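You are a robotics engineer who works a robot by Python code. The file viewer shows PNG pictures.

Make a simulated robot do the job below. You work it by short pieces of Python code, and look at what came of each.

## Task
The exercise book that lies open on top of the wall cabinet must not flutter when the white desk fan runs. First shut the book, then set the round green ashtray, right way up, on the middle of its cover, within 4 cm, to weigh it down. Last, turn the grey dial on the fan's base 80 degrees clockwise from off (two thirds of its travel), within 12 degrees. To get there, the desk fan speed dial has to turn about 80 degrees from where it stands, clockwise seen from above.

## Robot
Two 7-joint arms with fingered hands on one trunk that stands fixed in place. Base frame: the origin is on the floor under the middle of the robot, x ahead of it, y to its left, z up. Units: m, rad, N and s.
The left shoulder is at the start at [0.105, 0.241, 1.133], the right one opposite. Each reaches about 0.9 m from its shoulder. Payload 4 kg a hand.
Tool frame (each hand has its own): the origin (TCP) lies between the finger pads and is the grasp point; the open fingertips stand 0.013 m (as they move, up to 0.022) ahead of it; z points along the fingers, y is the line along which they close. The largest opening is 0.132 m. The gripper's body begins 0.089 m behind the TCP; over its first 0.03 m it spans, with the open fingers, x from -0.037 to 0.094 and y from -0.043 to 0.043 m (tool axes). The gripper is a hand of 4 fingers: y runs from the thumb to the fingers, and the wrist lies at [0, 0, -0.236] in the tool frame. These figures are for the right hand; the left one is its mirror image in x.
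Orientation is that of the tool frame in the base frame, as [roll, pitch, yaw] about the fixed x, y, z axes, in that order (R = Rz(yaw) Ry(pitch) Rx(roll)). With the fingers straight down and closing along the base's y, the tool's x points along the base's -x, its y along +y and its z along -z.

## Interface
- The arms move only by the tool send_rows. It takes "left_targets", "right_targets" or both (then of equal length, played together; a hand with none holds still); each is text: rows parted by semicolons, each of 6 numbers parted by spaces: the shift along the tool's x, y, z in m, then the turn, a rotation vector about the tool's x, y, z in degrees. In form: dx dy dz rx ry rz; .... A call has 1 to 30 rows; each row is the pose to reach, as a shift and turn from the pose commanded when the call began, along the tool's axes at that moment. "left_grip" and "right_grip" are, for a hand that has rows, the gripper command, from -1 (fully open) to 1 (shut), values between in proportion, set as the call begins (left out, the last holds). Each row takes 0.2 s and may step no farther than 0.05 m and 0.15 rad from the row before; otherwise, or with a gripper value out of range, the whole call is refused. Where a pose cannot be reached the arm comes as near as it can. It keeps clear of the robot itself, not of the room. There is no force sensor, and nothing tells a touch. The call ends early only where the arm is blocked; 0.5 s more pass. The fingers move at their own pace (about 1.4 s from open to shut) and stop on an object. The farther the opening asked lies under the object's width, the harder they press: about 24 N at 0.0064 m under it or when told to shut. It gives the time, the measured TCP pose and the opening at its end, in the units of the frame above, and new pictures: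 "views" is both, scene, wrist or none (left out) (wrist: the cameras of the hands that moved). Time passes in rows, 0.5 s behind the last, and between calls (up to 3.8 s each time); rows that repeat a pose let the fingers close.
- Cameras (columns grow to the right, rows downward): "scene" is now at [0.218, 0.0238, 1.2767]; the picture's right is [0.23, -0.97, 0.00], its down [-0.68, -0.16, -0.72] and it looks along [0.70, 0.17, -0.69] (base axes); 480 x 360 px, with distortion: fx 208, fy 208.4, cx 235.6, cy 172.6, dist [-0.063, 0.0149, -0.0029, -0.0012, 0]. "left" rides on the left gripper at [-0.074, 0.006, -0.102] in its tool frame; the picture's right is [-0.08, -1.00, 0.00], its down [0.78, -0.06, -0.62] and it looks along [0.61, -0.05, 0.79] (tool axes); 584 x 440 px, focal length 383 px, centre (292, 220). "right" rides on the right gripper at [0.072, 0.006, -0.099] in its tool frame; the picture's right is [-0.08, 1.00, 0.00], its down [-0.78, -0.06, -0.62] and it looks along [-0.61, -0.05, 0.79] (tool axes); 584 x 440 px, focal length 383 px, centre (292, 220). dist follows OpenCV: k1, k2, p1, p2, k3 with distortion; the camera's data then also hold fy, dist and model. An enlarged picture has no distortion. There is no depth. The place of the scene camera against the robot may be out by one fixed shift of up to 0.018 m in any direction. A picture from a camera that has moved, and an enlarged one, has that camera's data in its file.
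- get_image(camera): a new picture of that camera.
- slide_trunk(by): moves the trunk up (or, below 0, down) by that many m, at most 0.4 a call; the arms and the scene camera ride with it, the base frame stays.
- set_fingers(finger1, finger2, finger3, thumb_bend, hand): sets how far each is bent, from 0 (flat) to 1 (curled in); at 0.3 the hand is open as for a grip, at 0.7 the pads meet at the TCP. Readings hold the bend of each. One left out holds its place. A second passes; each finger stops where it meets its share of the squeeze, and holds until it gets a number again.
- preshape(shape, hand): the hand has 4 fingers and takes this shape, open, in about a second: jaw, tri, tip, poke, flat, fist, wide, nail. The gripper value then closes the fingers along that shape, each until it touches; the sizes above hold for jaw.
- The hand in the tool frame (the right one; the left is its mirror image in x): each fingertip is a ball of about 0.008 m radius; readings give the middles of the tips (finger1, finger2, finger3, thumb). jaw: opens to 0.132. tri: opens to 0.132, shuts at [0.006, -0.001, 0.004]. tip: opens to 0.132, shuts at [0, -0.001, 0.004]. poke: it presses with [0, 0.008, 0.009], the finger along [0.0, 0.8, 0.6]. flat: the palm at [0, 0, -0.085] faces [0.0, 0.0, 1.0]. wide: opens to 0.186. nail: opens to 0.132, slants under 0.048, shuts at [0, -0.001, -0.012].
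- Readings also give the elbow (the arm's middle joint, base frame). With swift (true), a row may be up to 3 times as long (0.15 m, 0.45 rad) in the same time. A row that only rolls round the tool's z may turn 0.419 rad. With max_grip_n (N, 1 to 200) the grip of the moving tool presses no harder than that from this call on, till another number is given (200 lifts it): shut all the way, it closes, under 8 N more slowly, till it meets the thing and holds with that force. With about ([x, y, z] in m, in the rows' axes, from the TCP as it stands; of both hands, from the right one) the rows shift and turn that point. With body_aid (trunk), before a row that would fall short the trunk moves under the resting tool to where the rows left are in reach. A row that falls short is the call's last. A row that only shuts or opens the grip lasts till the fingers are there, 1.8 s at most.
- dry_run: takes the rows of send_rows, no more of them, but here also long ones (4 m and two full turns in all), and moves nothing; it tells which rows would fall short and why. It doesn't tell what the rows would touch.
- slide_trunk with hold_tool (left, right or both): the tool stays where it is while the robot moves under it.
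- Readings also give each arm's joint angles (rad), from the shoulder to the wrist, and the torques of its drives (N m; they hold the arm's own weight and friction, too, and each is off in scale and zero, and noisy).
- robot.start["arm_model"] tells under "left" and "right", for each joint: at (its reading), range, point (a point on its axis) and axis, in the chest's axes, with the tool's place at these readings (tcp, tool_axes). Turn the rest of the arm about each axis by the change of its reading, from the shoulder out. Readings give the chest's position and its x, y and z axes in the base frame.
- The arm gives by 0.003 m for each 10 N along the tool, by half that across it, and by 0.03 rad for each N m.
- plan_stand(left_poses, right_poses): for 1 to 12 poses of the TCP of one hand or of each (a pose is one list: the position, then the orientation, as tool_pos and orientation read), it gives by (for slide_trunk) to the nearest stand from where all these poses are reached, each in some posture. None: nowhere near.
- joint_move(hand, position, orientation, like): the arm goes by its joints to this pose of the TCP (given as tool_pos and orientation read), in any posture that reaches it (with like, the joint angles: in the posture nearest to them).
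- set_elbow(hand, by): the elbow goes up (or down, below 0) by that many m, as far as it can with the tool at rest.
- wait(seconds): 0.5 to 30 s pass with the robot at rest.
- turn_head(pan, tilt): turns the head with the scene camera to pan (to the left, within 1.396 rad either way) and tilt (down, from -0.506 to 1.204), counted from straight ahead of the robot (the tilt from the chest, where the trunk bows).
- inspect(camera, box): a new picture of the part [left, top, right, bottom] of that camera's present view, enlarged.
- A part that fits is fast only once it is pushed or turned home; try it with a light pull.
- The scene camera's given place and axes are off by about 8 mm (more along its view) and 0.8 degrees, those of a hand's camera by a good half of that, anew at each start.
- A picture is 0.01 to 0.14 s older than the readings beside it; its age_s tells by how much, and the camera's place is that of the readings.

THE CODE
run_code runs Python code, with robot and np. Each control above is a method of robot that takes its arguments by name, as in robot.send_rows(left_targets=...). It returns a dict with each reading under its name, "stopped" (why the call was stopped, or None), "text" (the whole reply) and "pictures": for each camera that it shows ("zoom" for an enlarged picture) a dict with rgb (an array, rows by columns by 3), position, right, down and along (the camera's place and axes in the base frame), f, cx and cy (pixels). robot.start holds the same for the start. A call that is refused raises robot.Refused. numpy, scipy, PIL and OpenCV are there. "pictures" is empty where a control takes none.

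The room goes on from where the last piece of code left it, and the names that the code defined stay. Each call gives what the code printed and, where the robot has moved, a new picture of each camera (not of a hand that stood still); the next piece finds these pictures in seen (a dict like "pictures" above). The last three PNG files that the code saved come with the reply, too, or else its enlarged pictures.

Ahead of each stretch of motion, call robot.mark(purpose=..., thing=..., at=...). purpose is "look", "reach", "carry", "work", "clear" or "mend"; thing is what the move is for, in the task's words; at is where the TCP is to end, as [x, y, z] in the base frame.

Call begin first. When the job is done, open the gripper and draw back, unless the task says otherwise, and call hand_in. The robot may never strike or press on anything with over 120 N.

Request:
begin()

```text
The code runs in /workdir/runs/start0.
time: 0.0
left_tool_pos: [0.5192, 0.3535, 1.1945]
left_orientation: [3.141, 0.0, 3.141]
left_opening: 0.1319
left_shape: jaw
left_bend: [0.3, 0.3, 0.3, 0.3]
left_fingertips: [[-0.0232, 0.0735, 0.0058], [0.0002, 0.0741, 0.0054], [0.0233, 0.074, 0.0053], [0.0005, -0.0769, 0.0042]]
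left_joint angles: [2.951, -0.262, -0.702, 1.508, 0.452, -1.48, 0.916]
left_joint torques: [12.52, 0.13, -2.29, -5.88, 0.13, 0.25, -0.05]
left_elbow: [0.2586, 0.1713, 1.4333]
right_tool_pos: [0.4983, -0.0414, 1.2023]
right_orientation: [3.14, -0.001, 3.141]
right_opening: 0.1319
right_shape: jaw
right_bend: [0.3, 0.3, 0.3, 0.3]
right_fingertips: [[0.0231, 0.0739, 0.0056], [0.0003, 0.0741, 0.0047], [-0.0227, 0.0745, 0.0044], [-0.0001, -0.0755, 0.0033]]
right_joint angles: [2.955, 0.094, 0.782, 1.44, -0.346, -1.475, -0.815]
right_joint torques: [10.25, 3.19, 1.56, -4.79, 0.18, 0.17, 0.13]
right_elbow: [0.2625, -0.2516, 1.4411]
trunk travel left (down, up): [-0.148, 0.203]
chest position: [0.0855, -0.0001, 1.137]
chest axes: [[0.9771, -0.0002, -0.2126], [0.0002, 1.0, 0.0], [0.2126, 0.0, 0.9771]]
head pan, tilt: [0.234, 0.766]
at 0 s; pictures: scene, right, left
```

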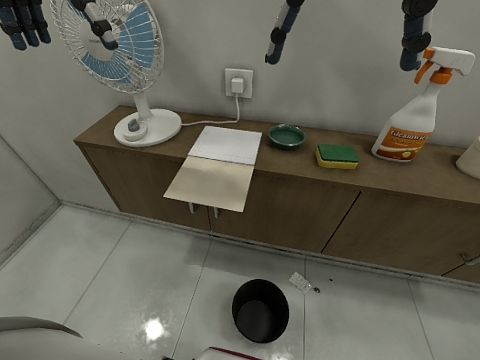

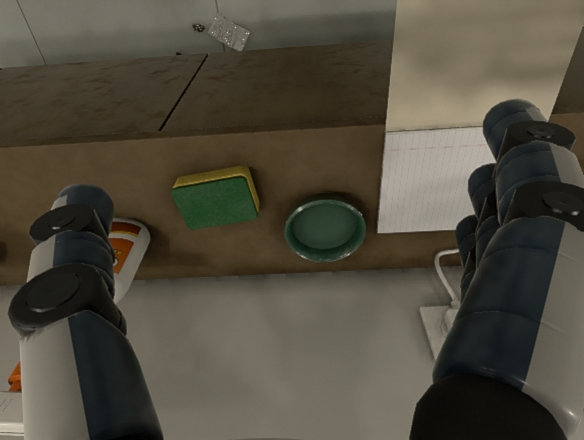

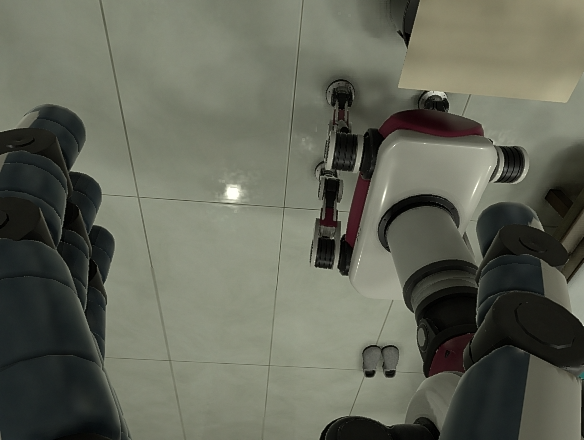

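```python
import numpy as np, cv2
from PIL import Image
print(robot.start.keys())
for k,v in robot.start['pictures'].items():
    print(k,{a:(b if a!='rgb' else b.shape) for a,b in v.items()})
print(robot.start['arm_model'])
def save(p,n): Image.fromarray(p['rgb']).save(n)
Z={}
for n,box in [('book',[150,105,290,225]),('fan',[100,80,200,155]),('ash',[250,105,330,165])]:
    r=robot.inspect(camera='scene',box=box)
    Z[n]=r['pictures']['zoom']
    print({a:(b if a!='rgb' else b.shape) for a,b in Z[n].items()})
    save(Z[n],n+'.png')
```

```text
dict_keys(['stopped', 'text', 'time', 'left_tool_pos', 'left_orientation', 'left_opening', 'left_shape', 'left_bend', 'left_fingertips', 'left_joint angles', 'left_joint torques', 'left_elbow', 'right_tool_pos', 'right_orientation', 'right_opening', 'right_shape', 'right_bend', 'right_fingertips', 'right_joint angles', 'right_joint torques', 'right_elbow', 'trunk travel left (down, up)', 'chest position', 'chest axes', 'head pan, tilt', 'pictures', 'arm_model'])
scene {'position': array([0.218 , 0.0238, 1.2767]), 'right': array([ 0.2319, -0.9727,  0.    ]), 'down': array([-0.675 , -0.1609, -0.7201]), 'along': array([ 0.7004,  0.167 , -0.6939]), 'f': 208.0, 'cx': 235.6, 'cy': 172.6, 'fy': 208.4, 'dist': array([-0.063 ,  0.0149, -0.0029, -0.0012,  0.    ]), 'model': 'radial', 'age_s': 0.043, 'rgb': (360, 480, 3)}
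right {'position': array([ 0.4255, -0.0355,  1.3014]), 'right': array([0.0778, 0.997 , 0.0014]), 'down': array([ 0.7855, -0.0622,  0.6157]), 'along': array([ 0.6138, -0.0468, -0.788 ]), 'f': 382.8, 'cx': 292.0, 'cy': 220.0, 'age_s': 0.024, 'rgb': (440, 584, 3)}
left {'position': array([0.5928, 0.359 , 1.296 ]), 'right': array([ 7.72e-02, -9.97e-01,  1.00e-04]), 'down': array([-0.7848, -0.0607,  0.6168]), 'along': array([-0.615 , -0.0476, -0.7872]), 'f': 382.8, 'cx': 292.0, 'cy': 220.0, 'age_s': 0.037, 'rgb': (440, 584, 3)}
{'left': {'at': [2.95135, -0.26145, -0.70127, 1.50727, 0.45256, -1.47986, 0.917], 'range': [[-1.15192, 2.96706], [-0.40143, 2.56563], [-2.56563, 2.56563], [0.03491, 2.51327], [-2.86234, 2.86234], [-2.00713, 2.00713], [-3.00197, 3.00197]], 'point': [[0.02, 0.1702, 0.0], [0.02, 0.2412, 0.0], [0.0388, 0.2146, 0.0977], [0.1065, 0.1714, 0.3261], [0.1908, 0.2238, 0.363], [0.3614, 0.3543, 0.3801], [0.3731, 0.3543, 0.3263]], 'axis': [[0.0, -1.0, 0.0], [-0.9819, 0.0, 0.1892], [-0.1827, 0.2585, -0.9486], [-0.5962, 0.738, 0.316], [-0.7918, -0.6056, -0.0795], [0.5943, -0.7938, 0.1292], [-0.2126, -0.0001, 0.9771]], 'slides': [False, False, False, False, False, False, False], 'tcp': [0.4116, 0.3543, 0.1491], 'tool_axes': [[-0.9771, 0.0001, -0.2126], [0.0, 1.0, 0.0002], [0.2126, 0.0001, -0.9771]]}, 'right': {'at': [2.95414, 0.09425, 0.78121, 1.44025, -0.34523, -1.47515, -0.81472], 'range': [[-1.15192, 2.96706], [-0.40143, 2.56563], [-2.56563, 2.56563], [0.03491, 2.51327], [-2.86234, 2.86234], [-2.00713, 2.00713], [-3.00197, 3.00197]], 'point': [[0.02, -0.1702, 0.0], [0.02, -0.2412, 0.0], [0.0391, -0.2509, 0.1007], [0.1053, -0.2522, 0.3336], [0.1819, -0.1886, 0.3696], [0.3387, -0.0415, 0.3826], [0.3504, -0.0415, 0.3289]], 'axis': [[0.0, -1.0, 0.0], [0.9825, 0.0, -0.1864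], [0.1855, -0.0942, 0.9781], [-0.6794, 0.7069, 0.1969], [0.7281, 0.6828, 0.0607], [0.6703, -0.7277, 0.1459], [0.2127, 0.0, -0.9771]], 'slides': [False, False, False, False, False, False, False], 'tcp': [0.389, -0.0415, 0.1517], 'tool_axes': [[-0.9771, 0.0002, -0.2127], [0.0002, 1.0, 0.0], [0.2127, 0.0, -0.9771]]}}
{'position': array([0.218 , 0.0238, 1.2767]), 'right': array([ 0.2319, -0.9727,  0.    ]), 'down': array([-0.675 , -0.1609, -0.7201]), 'along': array([ 0.7004,  0.167 , -0.6939]), 'f': 613.8, 'cx': 286.9, 'cy': 201.2, 'age_s': 0.043, 'rgb': (358, 480, 3)}
{'position': array([0.218 , 0.0238, 1.2767]), 'right': array([ 0.2319, -0.9727,  0.    ]), 'down': array([-0.675 , -0.1609, -0.7201]), 'along': array([ 0.7004,  0.167 , -0.6939]), 'f': 959.7, 'cx': 644.4, 'cy': 438.7, 'age_s': 0.043, 'rgb': (358, 480, 3)}
{'position': array([0.218 , 0.0238, 1.2767]), 'right': array([ 0.2319, -0.9727,  0.    ]), 'down': array([-0.675 , -0.1609, -0.7201]), 'along': array([ 0.7004,  0.167 , -0.6939]), 'f': 1220.8, 'cx': -84.7, 'cy': 402.2, 'age_s': 0.043, 'rgb': (358, 480, 3)}
at 0 s; pictures: book.png, fan.png, ash.png
```

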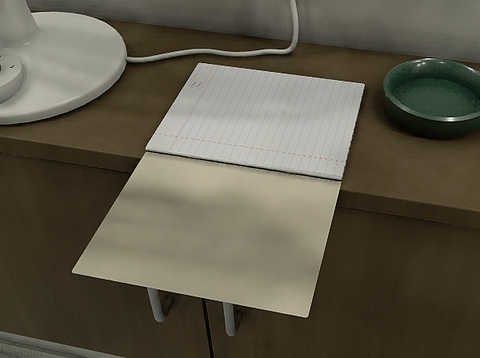

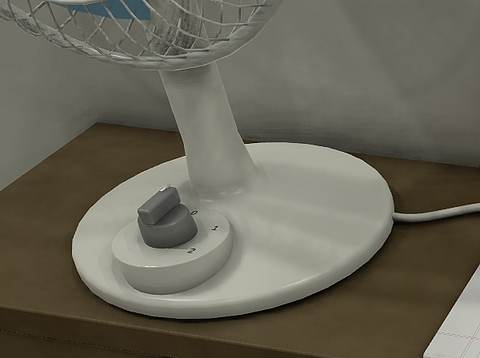

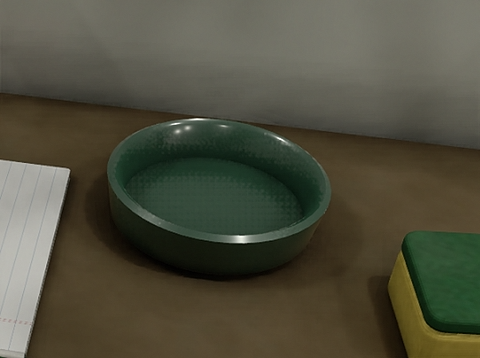

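```python
S0=robot.start['pictures']
def up(p,n,s=2): Image.fromarray(p['rgb']).resize((p['rgb'].shape[1]*s,p['rgb'].shape[0]*s),Image.LANCZOS).save(n)
up(S0['scene'],'s.png',3)
for n,box in [('rbook',[340,90,540,260]),('rash',[265,175,385,275])]:
    r=robot.inspect(camera='right',box=box)
    Z[n]=r['pictures']['zoom']
    print({a:(b if a!='rgb' else b.shape) for a,b in Z[n].items()})
    save(Z[n],n+'.png')
```

```text
{'position': array([ 0.4255, -0.0355,  1.3014]), 'right': array([0.0778, 0.997 , 0.0014]), 'down': array([ 0.7855, -0.0622,  0.6157]), 'along': array([ 0.6138, -0.0468, -0.788 ]), 'f': 990.8, 'cx': -91.1, 'cy': 336.5, 'age_s': 0.024, 'rgb': (440, 584, 3)}
{'position': array([ 0.4255, -0.0355,  1.3014]), 'right': array([0.0778, 0.997 , 0.0014]), 'down': array([ 0.7855, -0.0622,  0.6157]), 'along': array([ 0.6138, -0.0468, -0.788 ]), 'f': 1684.3, 'cx': 146.8, 'cy': 198.0, 'age_s': 0.024, 'rgb': (440, 584, 3)}
at 0 s; pictures: s.png, rbook.png, rash.png
```

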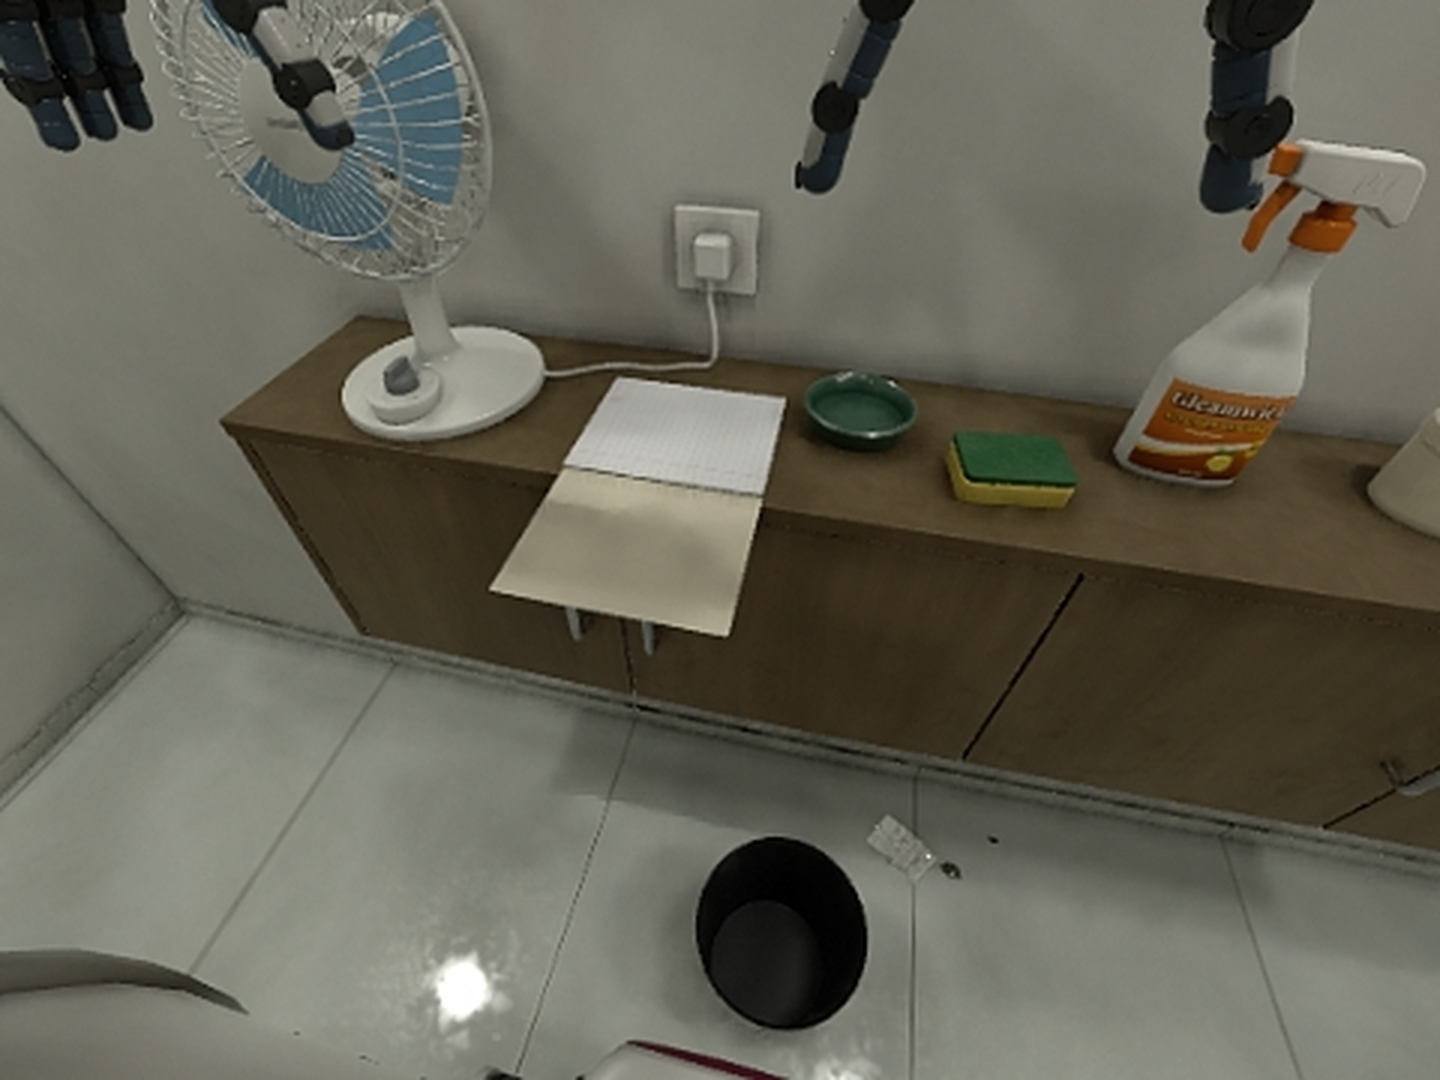

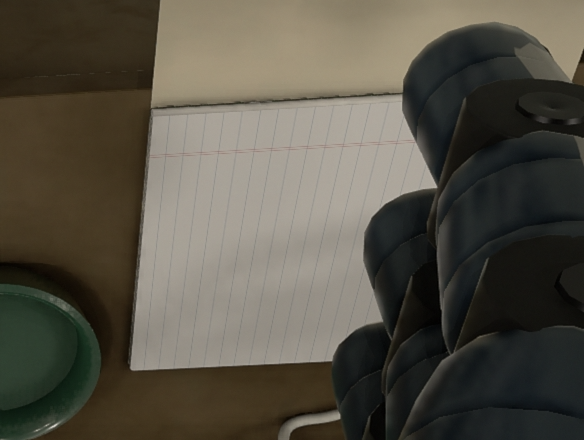

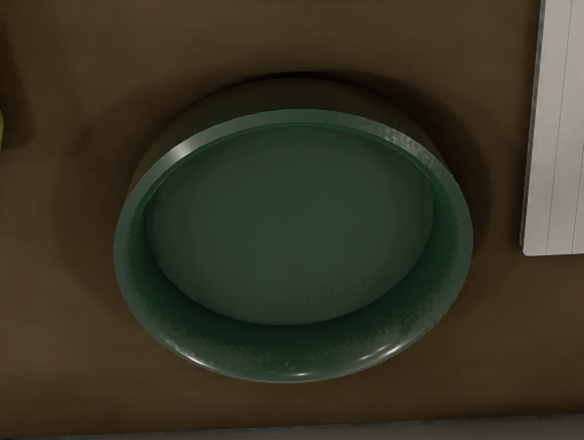

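```python
from scipy.spatial.transform import Rotation as Rot
def ray(p,u,v):
    if 'dist' in p and p.get('dist') is not None:
        K=np.array([[p['f'],0,p['cx']],[0,p.get('fy',p['f']),p['cy']],[0,0,1]])
        x,y=cv2.undistortPoints(np.array([[[u,v]]],float),K,np.array(p['dist']))[0,0]
    else:
        x=(u-p['cx'])/p['f']; y=(v-p['cy'])/p['f']
    d=np.array(p['along'])+x*np.array(p['right'])+y*np.array(p['down'])
    return np.array(p['position']),d/np.linalg.norm(d)
def tri(*obs):
    A=np.zeros((3,3));b=np.zeros(3);R=[]
    for p,u,v in obs:
        o,d=ray(p,u,v);M=np.eye(3)-np.outer(d,d);A+=M;b+=M@o;R.append((o,M))
    X=np.linalg.solve(A,b)
    return X.round(4),[round(float(np.linalg.norm(M@(X-o))),4) for o,M in R]
def onz(p,u,v,z):
    o,d=ray(p,u,v);return (o+d*(z-o[2])/d[2]).round(4)
def proj(p,X):
    X=np.atleast_2d(X)-np.array(p['position'])
    c=np.stack([X@p['right'],X@p['down'],X@p['along']],1)
    if p.get('dist') is not None:
        K=np.array([[p['f'],0,p['cx']],[0,p.get('fy',p['f']),p['cy']],[0,0,1]])
        return cv2.projectPoints(c,np.zeros(3),np.zeros(3),K,np.array(p['dist']))[0][:,0]
    return np.stack([p['cx']+p['f']*c[:,0]/c[:,2],p['cy']+p['f']*c[:,1]/c[:,2]],1)
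print('far right',tri((Z['book'],364.5,84),(Z['rbook'],131.5,370)))
print('near right',tri((Z['book'],342,178),(Z['rbook'],152,111)))
print('cover free right',tri((Z['book'],307,318),(S0['left'],398,87)), tri((Z['book'],72,272),(S0['left'],398,87)),tri((Z['book'],307,318),(S0['left'],567,102)))
print('ash',tri((Z['ash'],219,180),(Z['rash'],293,245)))
print('sponge', tri((S0['scene'],956/3,433/3),(S0['right'],184,229)), tri((S0['scene'],1075/3,484/3),(S0['right'],172,189)),tri((S0['scene'],956/3,433/3),(S0['right'],258,218)))
```

```text
far right (array([0.7507, 0.0605, 0.9272]), [0.0105, 0.0105])
near right (array([0.6159, 0.0612, 0.9176]), [0.0089, 0.0089])
cover free right (array([0.4765, 0.1483, 0.8503]), [0.0794, 0.0794]) (array([0.4697, 0.2471, 0.9183]), [0.003, 0.003]) (array([0.4694, 0.0692, 0.9161]), [0.0001, 0.0001])
ash (array([ 0.7165, -0.0103,  0.9557]), [0.0084, 0.0084])
sponge (array([ 0.6205, -0.1055,  1.0288]), [0.0427, 0.0427]) (array([ 0.6379, -0.1759,  0.9632]), [0.0024, 0.0024]) (array([ 0.6852, -0.0887,  0.962 ]), [0.0048, 0.0048])
at 0 s; pictures: none, as the robot has not moved
```

```python
def Rof(o): return Rot.from_euler('xyz',o).as_matrix()
st=robot.start
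def tips(r,h): return np.array(r[h+'_tool_pos'])+np.array(r[h+'_fingertips'])@Rof(r[h+'_orientation']).T
TL,TR=tips(st,'left'),tips(st,'right')
print(TL,TR)
print(proj(S0['scene'],TL),proj(S0['scene'],TR))
def mark_img(p,X,n,s=1,rad=None):
    im=cv2.resize(p['rgb'],None,fx=s,fy=s,interpolation=cv2.INTER_CUBIC).copy()
    X=np.atleast_2d(X)
    for x,(u,v) in zip(X,proj(p,X)):
        if abs(u)>5000 or abs(v)>5000: continue
        c=(int(round((u+.5)*s-.5)),int(round((v+.5)*s-.5)))
        cv2.circle(im,c,2,(255,0,0),-1)
        if rad: cv2.circle(im,c,int(s*p['f']*rad/((x-p['position'])@p['along'])),(255,255,0),1)
    Image.fromarray(im).save(n)
for n,box in [('t1',[0,0,130,70]),('t2',[240,20,320,80]),('t3',[380,20,460,80])]:
    Z[n]=robot.inspect(camera='scene',box=box)['pictures']['zoom']
    mark_img(Z[n],np.vstack([TL,TR]),n+'.png',2,0.008)
```

```text
[[0.54244356 0.42698966 1.18874356]
 [0.51904392 0.42760329 1.18914392]
 [0.49594386 0.42751692 1.18924386]
 [0.51865443 0.27660281 1.19025443]] [[ 0.47523834  0.03252251  1.19684081]
 [ 0.49803934  0.03270756  1.19771832]
 [ 0.52103986  0.03309345  1.19799596]
 [ 0.49835184 -0.11689469  1.19887966]]
[[ 58.78649218  48.82613951]
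 [ 47.1038879   52.08217274]
 [ 34.88284262  55.80766957]
 [121.80276902  54.99929491]] [[279.76310304  70.62004802]
 [281.11808666  63.95011739]
 [282.10054015  58.51273897]
 [411.47430641  75.32661194]]
at 0 s; pictures: t1.png, t2.png, t3.png
```

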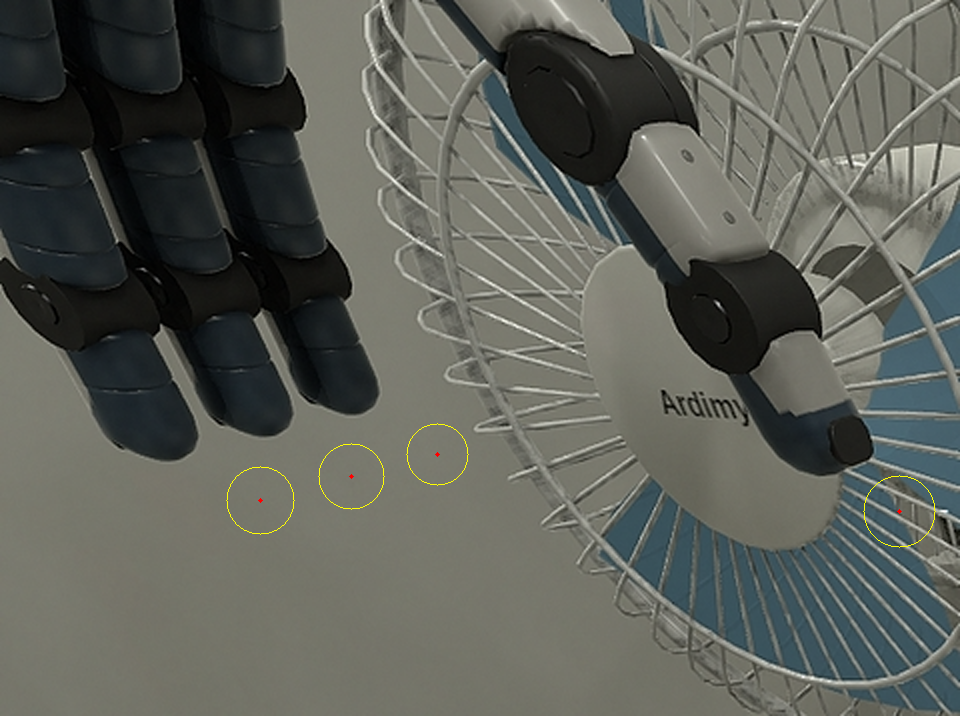

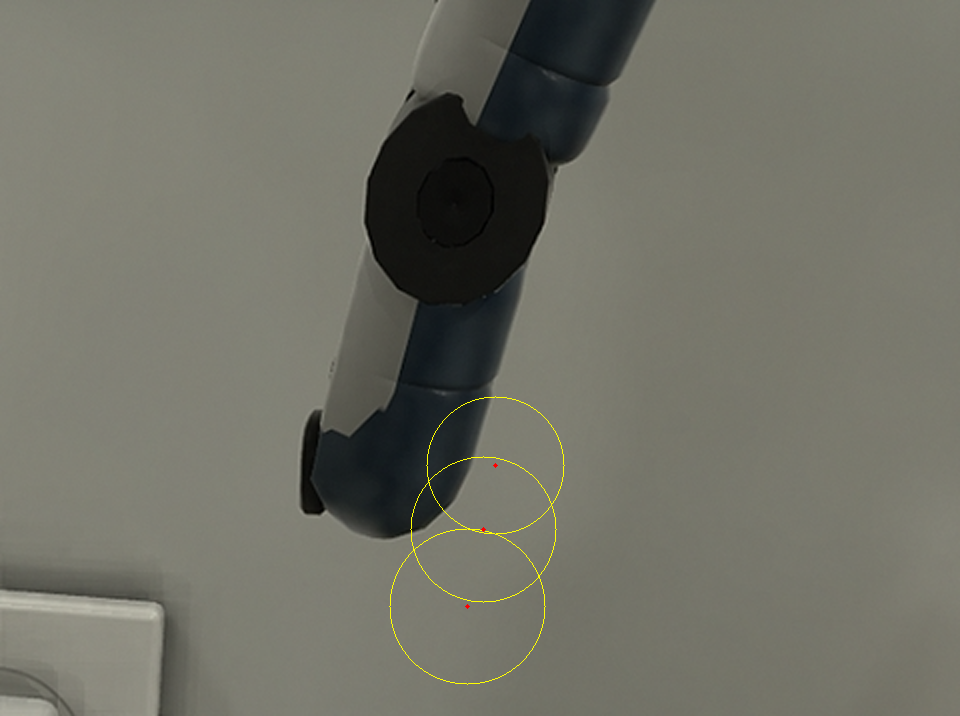

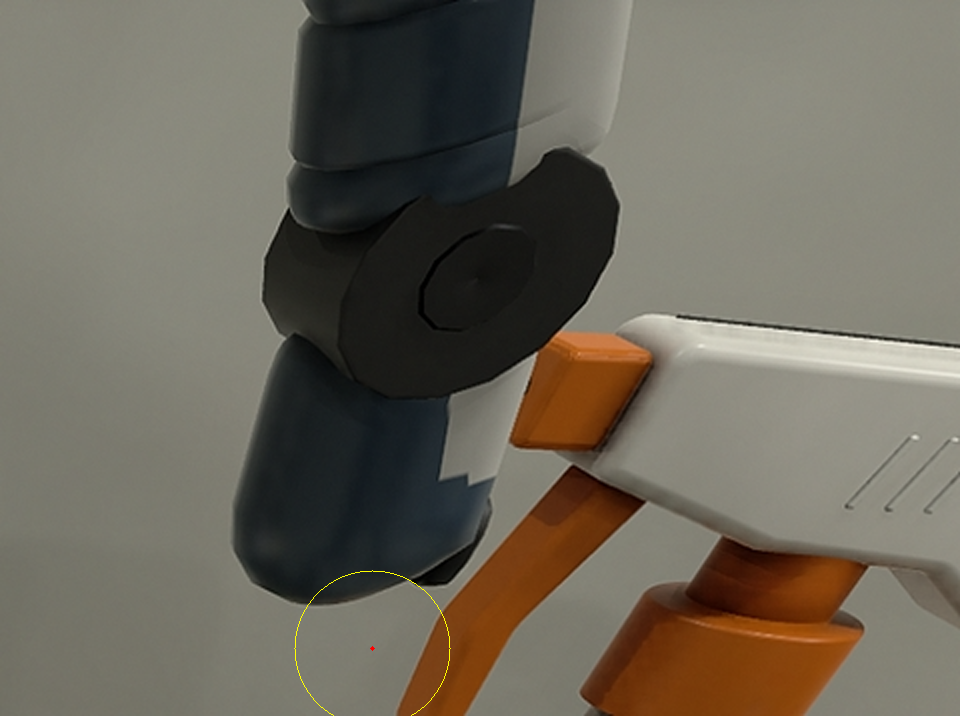

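```python
mark_img(S0['right'],TR,'r.png',2,0.008)
mark_img(S0['left'],TL,'l.png',2,0.008)
Z['lc']=robot.inspect(camera='left',box=[380,0,584,150])['pictures']['zoom']
up(Z['lc'],'lc.png',2)
```

```text
at 0 s; pictures: r.png, l.png, lc.png
```

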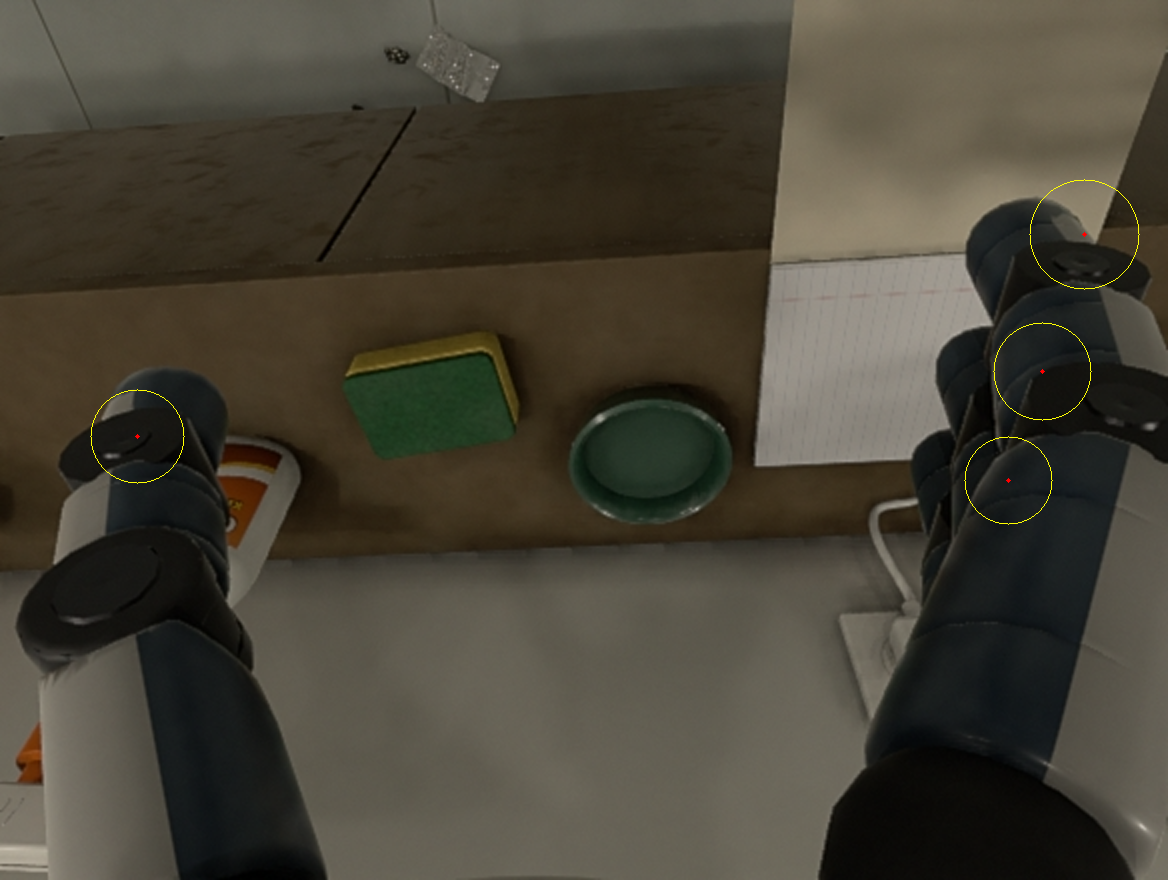

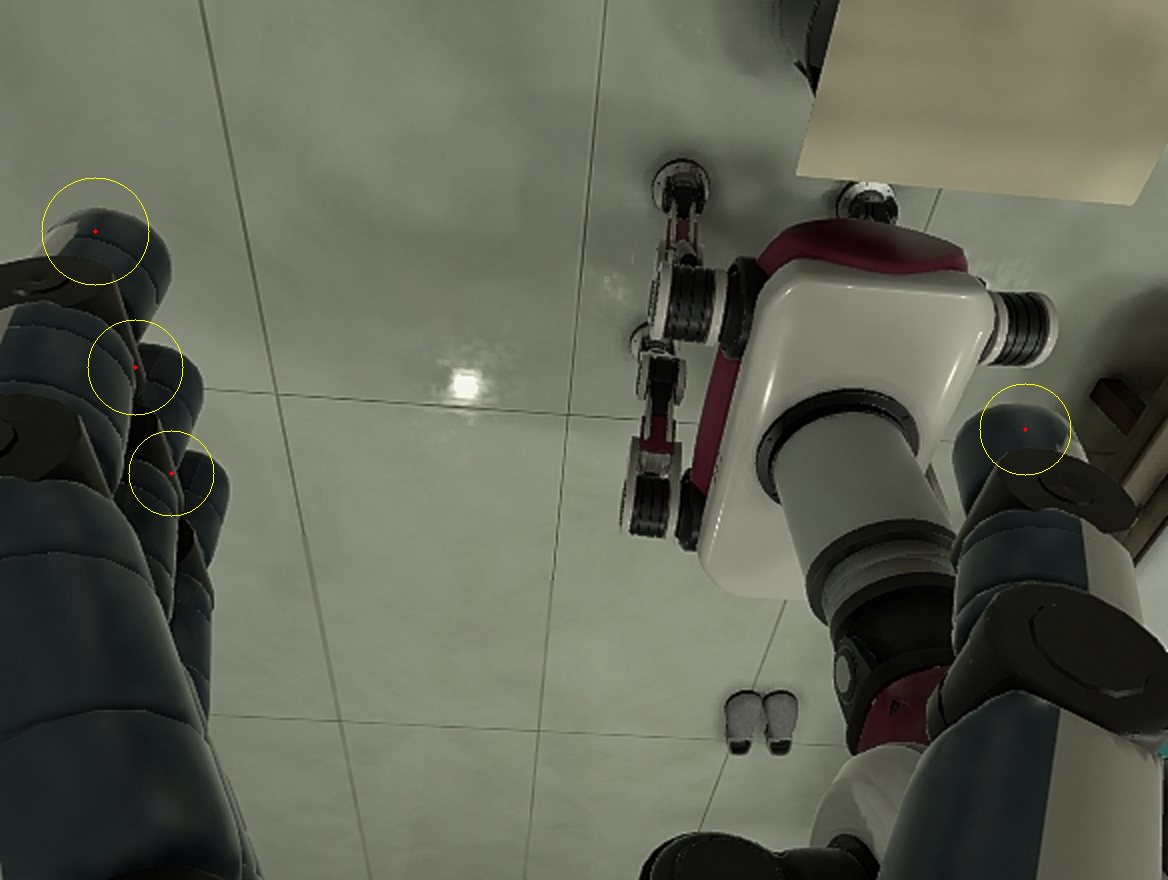

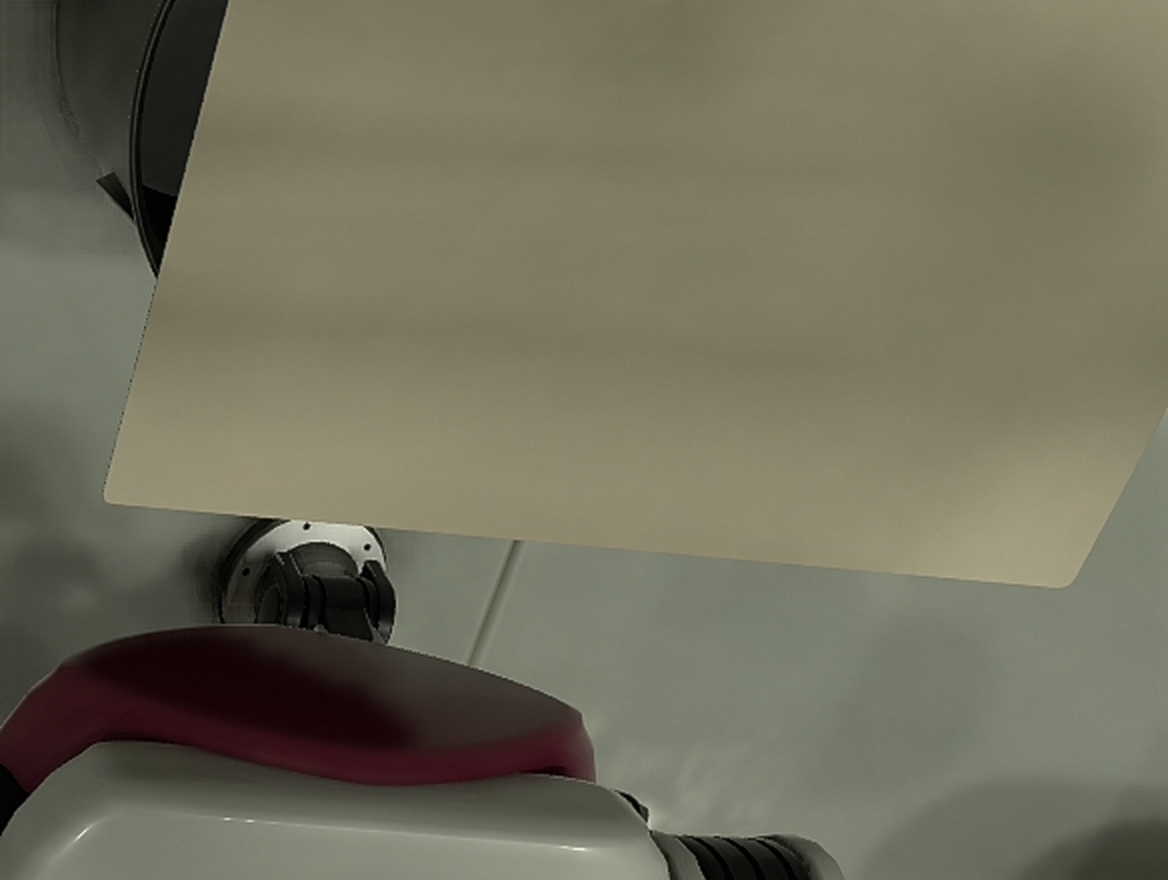

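```python
def zoom(cam,box,n,s=1):
    Z[n]=robot.inspect(camera=cam,box=box)['pictures']['zoom']
    return Z[n]['rgb']
a=zoom('scene',[280,245,360,305],'sfl'); b=zoom('scene',[305,135,385,200],'ssp'); c=zoom('scene',[205,60,285,130],'sso')
d=zoom('right',[150,0,270,90],'rfl'); e=zoom('right',[150,120,290,240],'rsp'); f=zoom('right',[400,230,500,340],'rso')
def side(a,b,n):
    h=max(a.shape[0],b.shape[0]); im=np.zeros((h,600+b.shape[1],3),np.uint8); im[:a.shape[0],:a.shape[1]]=a; im[:b.shape[0],600:]=b; Image.fromarray(im).save(n)
side(a,d,'a.png');side(b,e,'b.png');side(c,f,'c.png')
```

```text
at 0 s; pictures: a.png, b.png, c.png
```

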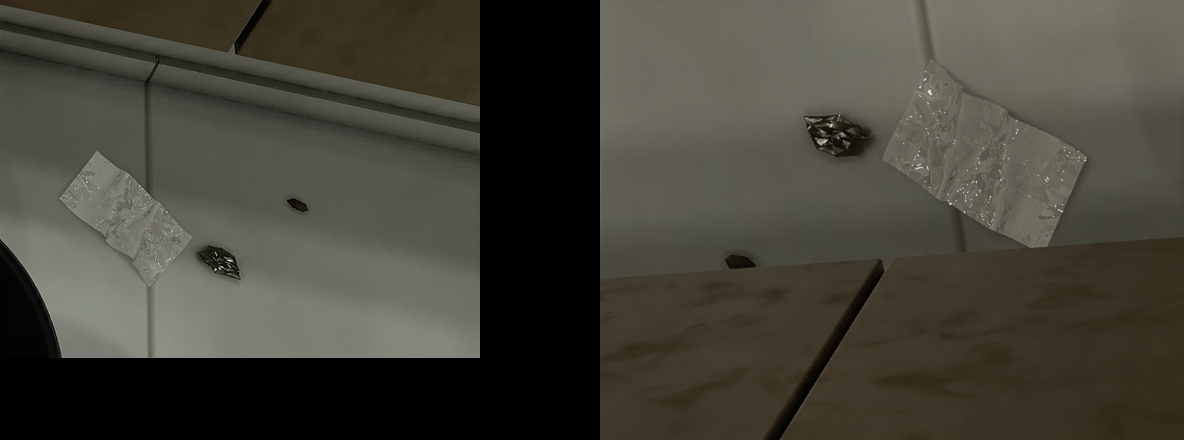

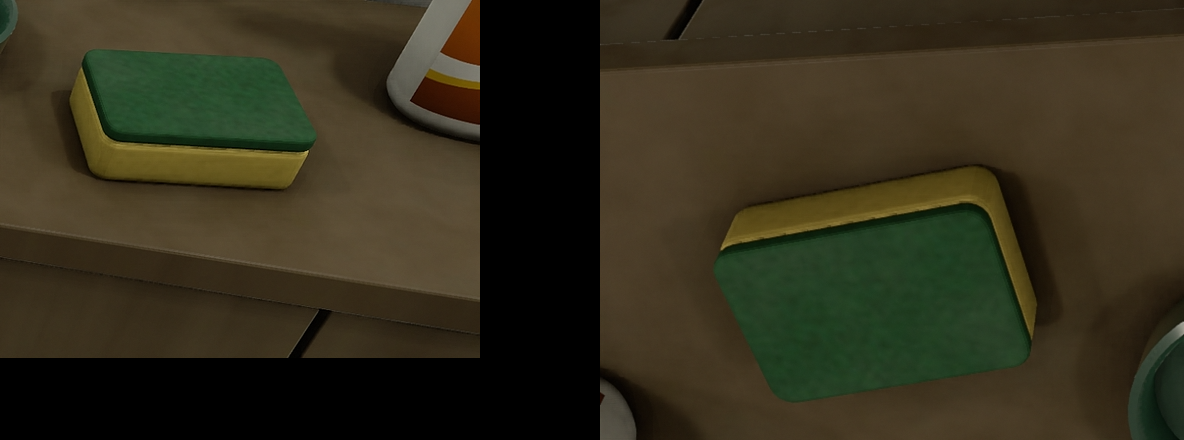

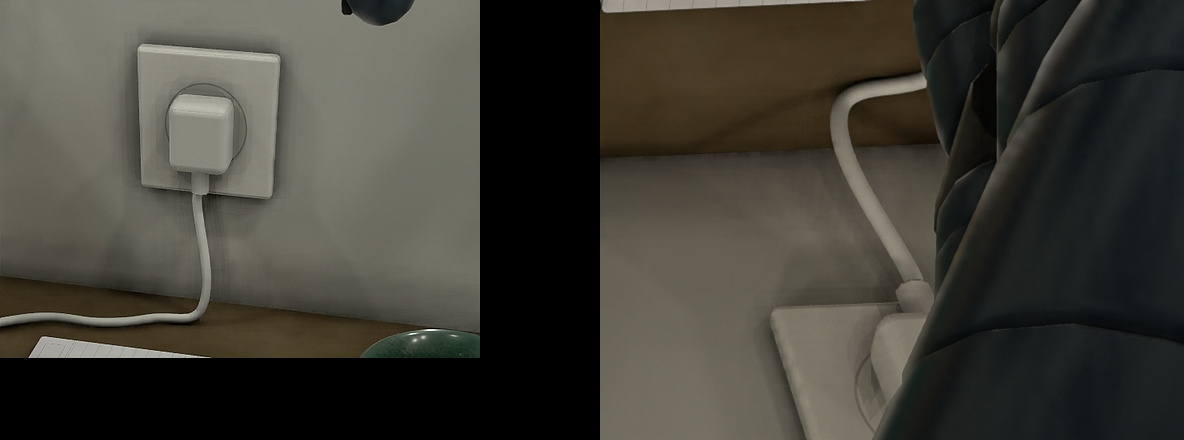

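```python
from scipy.optimize import least_squares
def corr(p,c):
    q=dict(p); A=np.stack([p['right'],p['down'],p['along']],1)
    q['position']=np.array(p['position'])+A@c[:3]
    B=A@Rot.from_rotvec(c[3:]).as_matrix()
    q['right'],q['down'],q['along']=B.T
    return q
def lite(p): return {k:v for k,v in p.items()}
OBS=[] # cam,pic,u,v,name,sigma(rad-ish px)
KN={}
def ob(cam,p,u,v,name,s=1.5): OBS.append((cam,p,u,v,name,s))
for i in range(4): KN['L%d'%i]=TL[i]; KN['R%d'%i]=TR[i]
for n,(u,v) in zip(['L0','L1','L2','L3'],[(343,380),(253,398),(157,420),(820,432)]): ob('scene',Z['t1'],u/2,v/2,n,4)
ob('scene',Z['t2'],195,231,'R0',6); ob('scene',Z['t3'],167,258,'R3',7)
for n,(u,v) in zip(['R0','R1','R2','R3'],[(1025,253),(985,376),(955,475),(175,418)]): ob('right',S0['right'],u/2,v/2,n,6)
for n,(u,v) in zip(['L0','L1','L2','L3'],[(116,262),(156,390),(186,491),(1005,452)]): ob('left',S0['left'],u/2,v/2,n,6)
ob('scene',Z['book'],364.5,84,'bFR',1);ob('right',Z['rbook'],131.5,370,'bFR')
ob('scene',Z['book'],342,177,'bNR',1.5);ob('right',Z['rbook'],152,113,'bNR',2)
ob('scene',Z['book'],307.5,318,'cR',1);ob('left',Z['lc'],1070/2,589/2,'cR')
ob('scene',Z['book'],71,272,'cL',1);ob('left',Z['lc'],102/2,501/2,'cL')
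for n,(a,b) in {'f1':((150,287),(332,59)),'f2':((192,238),(282,160)),'f3':((59,198),(487,158)),'f4':((219,262),(237,135))}.items():
    ob('scene',Z['sfl'],*a,n,2);ob('right',Z['rfl'],*b,n,2)
ob('scene',Z['ssp'],324,310,'gap',2);ob('right',Z['rsp'],72,40,'gap',3)
ob('scene',Z['sfl'],237,54,'gapb',3);ob('right',Z['rfl'],286,259,'gapb',4)
ob('scene',Z['sso'],272,198,'sock',2);ob('right',Z['rso'],173,311,'sock',3)
ob('scene',Z['sso'],199,194,'plug',2);ob('right',Z['rso'],311,286,'plug',3)
ZK={'f1':0.002,'f2':0.002,'f3':0.002,'f4':0.004}
CAM=['scene','right','left']
def BA(extra=None):
    names=sorted({o[4] for o in OBS if o[4] not in KN})
    X0=[tri(*[(o[1],o[2],o[3]) for o in OBS if o[4]==n])[0] for n in names]
    sig=np.array([.011,.011,.013,.009,.009,.009]+[.003,.003,.004,.005,.005,.005]*2)
    def res(x):
        C={c:x[6*i:6*i+6] for i,c in enumerate(CAM)}
        P=dict(KN);P.update({n:x[18+3*i:21+3*i] for i,n in enumerate(names)})
        r=[x[:18]/sig]
        for cam,p,u,v,n,s in OBS: r.append((proj(corr(p,C[cam]),P[n])[0]-[u,v])/s)
        r.append([(P[n][2]-z)/0.003 for n,z in ZK.items()])
        if extra: r.append(extra(P))
        return np.concatenate(r)
    s=least_squares(res,np.concatenate([np.zeros(18)]+X0),x_scale=0.01)
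    C={c:s.x[6*i:6*i+6] for i,c in enumerate(CAM)}
    P={n:s.x[18+3*i:21+3*i] for i,n in enumerate(names)}
    cov=np.linalg.inv(s.jac.T@s.jac);sd=np.sqrt(np.diag(cov))
    print('cost',s.cost)
    for c in C: print(c,C[c].round(4))
    for i,n in enumerate(names): print(n,P[n].round(4),sd[18+3*i:21+3*i].round(4))
    rr=s.fun[18:18+2*len(OBS)].reshape(-1,2)
    print([(o[0],o[4],r.round(1).tolist()) for o,r in zip(OBS,rr) if np.abs(r).max()>1.5])
    return C,P
C,P=BA()
```

```text
cost 16.641451417072155
scene [ 0.0083  0.0084  0.0088 -0.0068  0.0063  0.003 ]
right [ 0.0019  0.0014 -0.0143 -0.0028 -0.0045 -0.0096]
left [-0.0004 -0.0032 -0.0048  0.      0.0009 -0.0004]
bFR [0.7701 0.0585 0.9034] [0.0049 0.0014 0.0042]
bNR [0.6189 0.0574 0.9054] [0.0032 0.0013 0.004 ]
cL [0.4708 0.24   0.9019] [0.0014 0.0012 0.0019]
cR [0.4693 0.0579 0.9031] [0.0017 0.0011 0.0025]
f1 [ 0.6236 -0.2854  0.0022] [0.0052 0.0031 0.0029]
f2 [ 0.6789 -0.3286  0.002 ] [0.0053 0.0032 0.0029]
f3 [ 0.6871 -0.1957  0.0019] [0.0052 0.003  0.003 ]
f4 [ 0.6618 -0.3538  0.004 ] [0.0053 0.0032 0.0029]
gap [ 0.6086 -0.2127  0.88  ] [0.0032 0.0025 0.0039]
gapb [ 0.6108 -0.2179  0.5254] [0.0047 0.0034 0.01  ]
plug [0.8296 0.1502 0.981 ] [0.0071 0.0026 0.0044]
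sock [0.8441 0.1076 0.9771] [0.0074 0.0021 0.0045]
[]
at 0 s; pictures: none, as the robot has not moved
```

```python
def cp(cam,p): return corr(p,C[cam])
def circ_res(p,pts,c,r,n=np.array([0,0,1.])):
    out=[]
    for u,v in pts:
        o,d=ray(p,u,v);X=o+d*((c-o)@n)/(d@n);out.append(np.linalg.norm(X-c)-r)
    return out
pa=[(107,170),(331,190),(200,118),(240,243),(150,224),(300,228),(280,134),(140,130)]
pb=[(113,252),(473,243),(295,109),(295,383),(170,148),(420,148),(170,342),(420,341)]
s=least_squares(lambda x:circ_res(cp('scene',Z['ash']),pa,x[:3],x[3])+circ_res(cp('right',Z['rash']),pb,x[:3],x[3]),[.73,-.02,.93,.05]);print('ash rim',s.x.round(4),s.fun.round(4))
sc=cp('scene',S0['scene'])
for z in [0.898]:
    print('front edge',onz(cp('scene',Z['ssp']),0,226,z),onz(cp('scene',Z['ssp']),479,299,z),onz(cp('right',Z['rsp']),0,70,z),onz(cp('right',Z['rsp']),583,35,z),onz(sc,221/3,420/3,z))
    print('back edge',onz(cp('scene',Z['sso']),0,277,z),onz(cp('scene',Z['sso']),420,329,z),onz(cp('right',Z['rso']),0,157,z),onz(sc,358/3,315/3,z))
print('book far left',onz(cp('scene',Z['book']),198,63,0.903),'near left',onz(cp('scene',Z['book']),146,149,0.903))
zoom('scene',[40,0,180,105],'cage');zoom('scene',[115,108,155,148],'dial')
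up(Z['cage'],'cage.png',2);up(Z['dial'],'dial.png',2);up(Z['fan'],'fan.png',2)
```

```text
ash rim [ 0.7453 -0.0156  0.9266  0.0536] [ 0.0005  0.0001  0.0002  0.0002  0.0016 -0.0015  0.0009 -0.0003  0.001
 -0.0006 -0.0003  0.0002  0.0011 -0.0015 -0.0018  0.0004]
front edge [ 0.6108 -0.0662  0.898 ] [ 0.6124 -0.2693  0.898 ] [ 0.6093 -0.2311  0.898 ] [ 0.6103 -0.0419  0.898 ] [0.6109 0.6213 0.898 ]
back edge [0.8463 0.2991 0.898 ] [0.8446 0.0038 0.898 ] [0.8476 0.0627 0.898 ] [0.8472 0.6228 0.898 ]
book far left [0.77  0.242 0.903] near left [0.6187 0.2406 0.903 ]
at 0 s; pictures: cage.png, dial.png, fan.png
```

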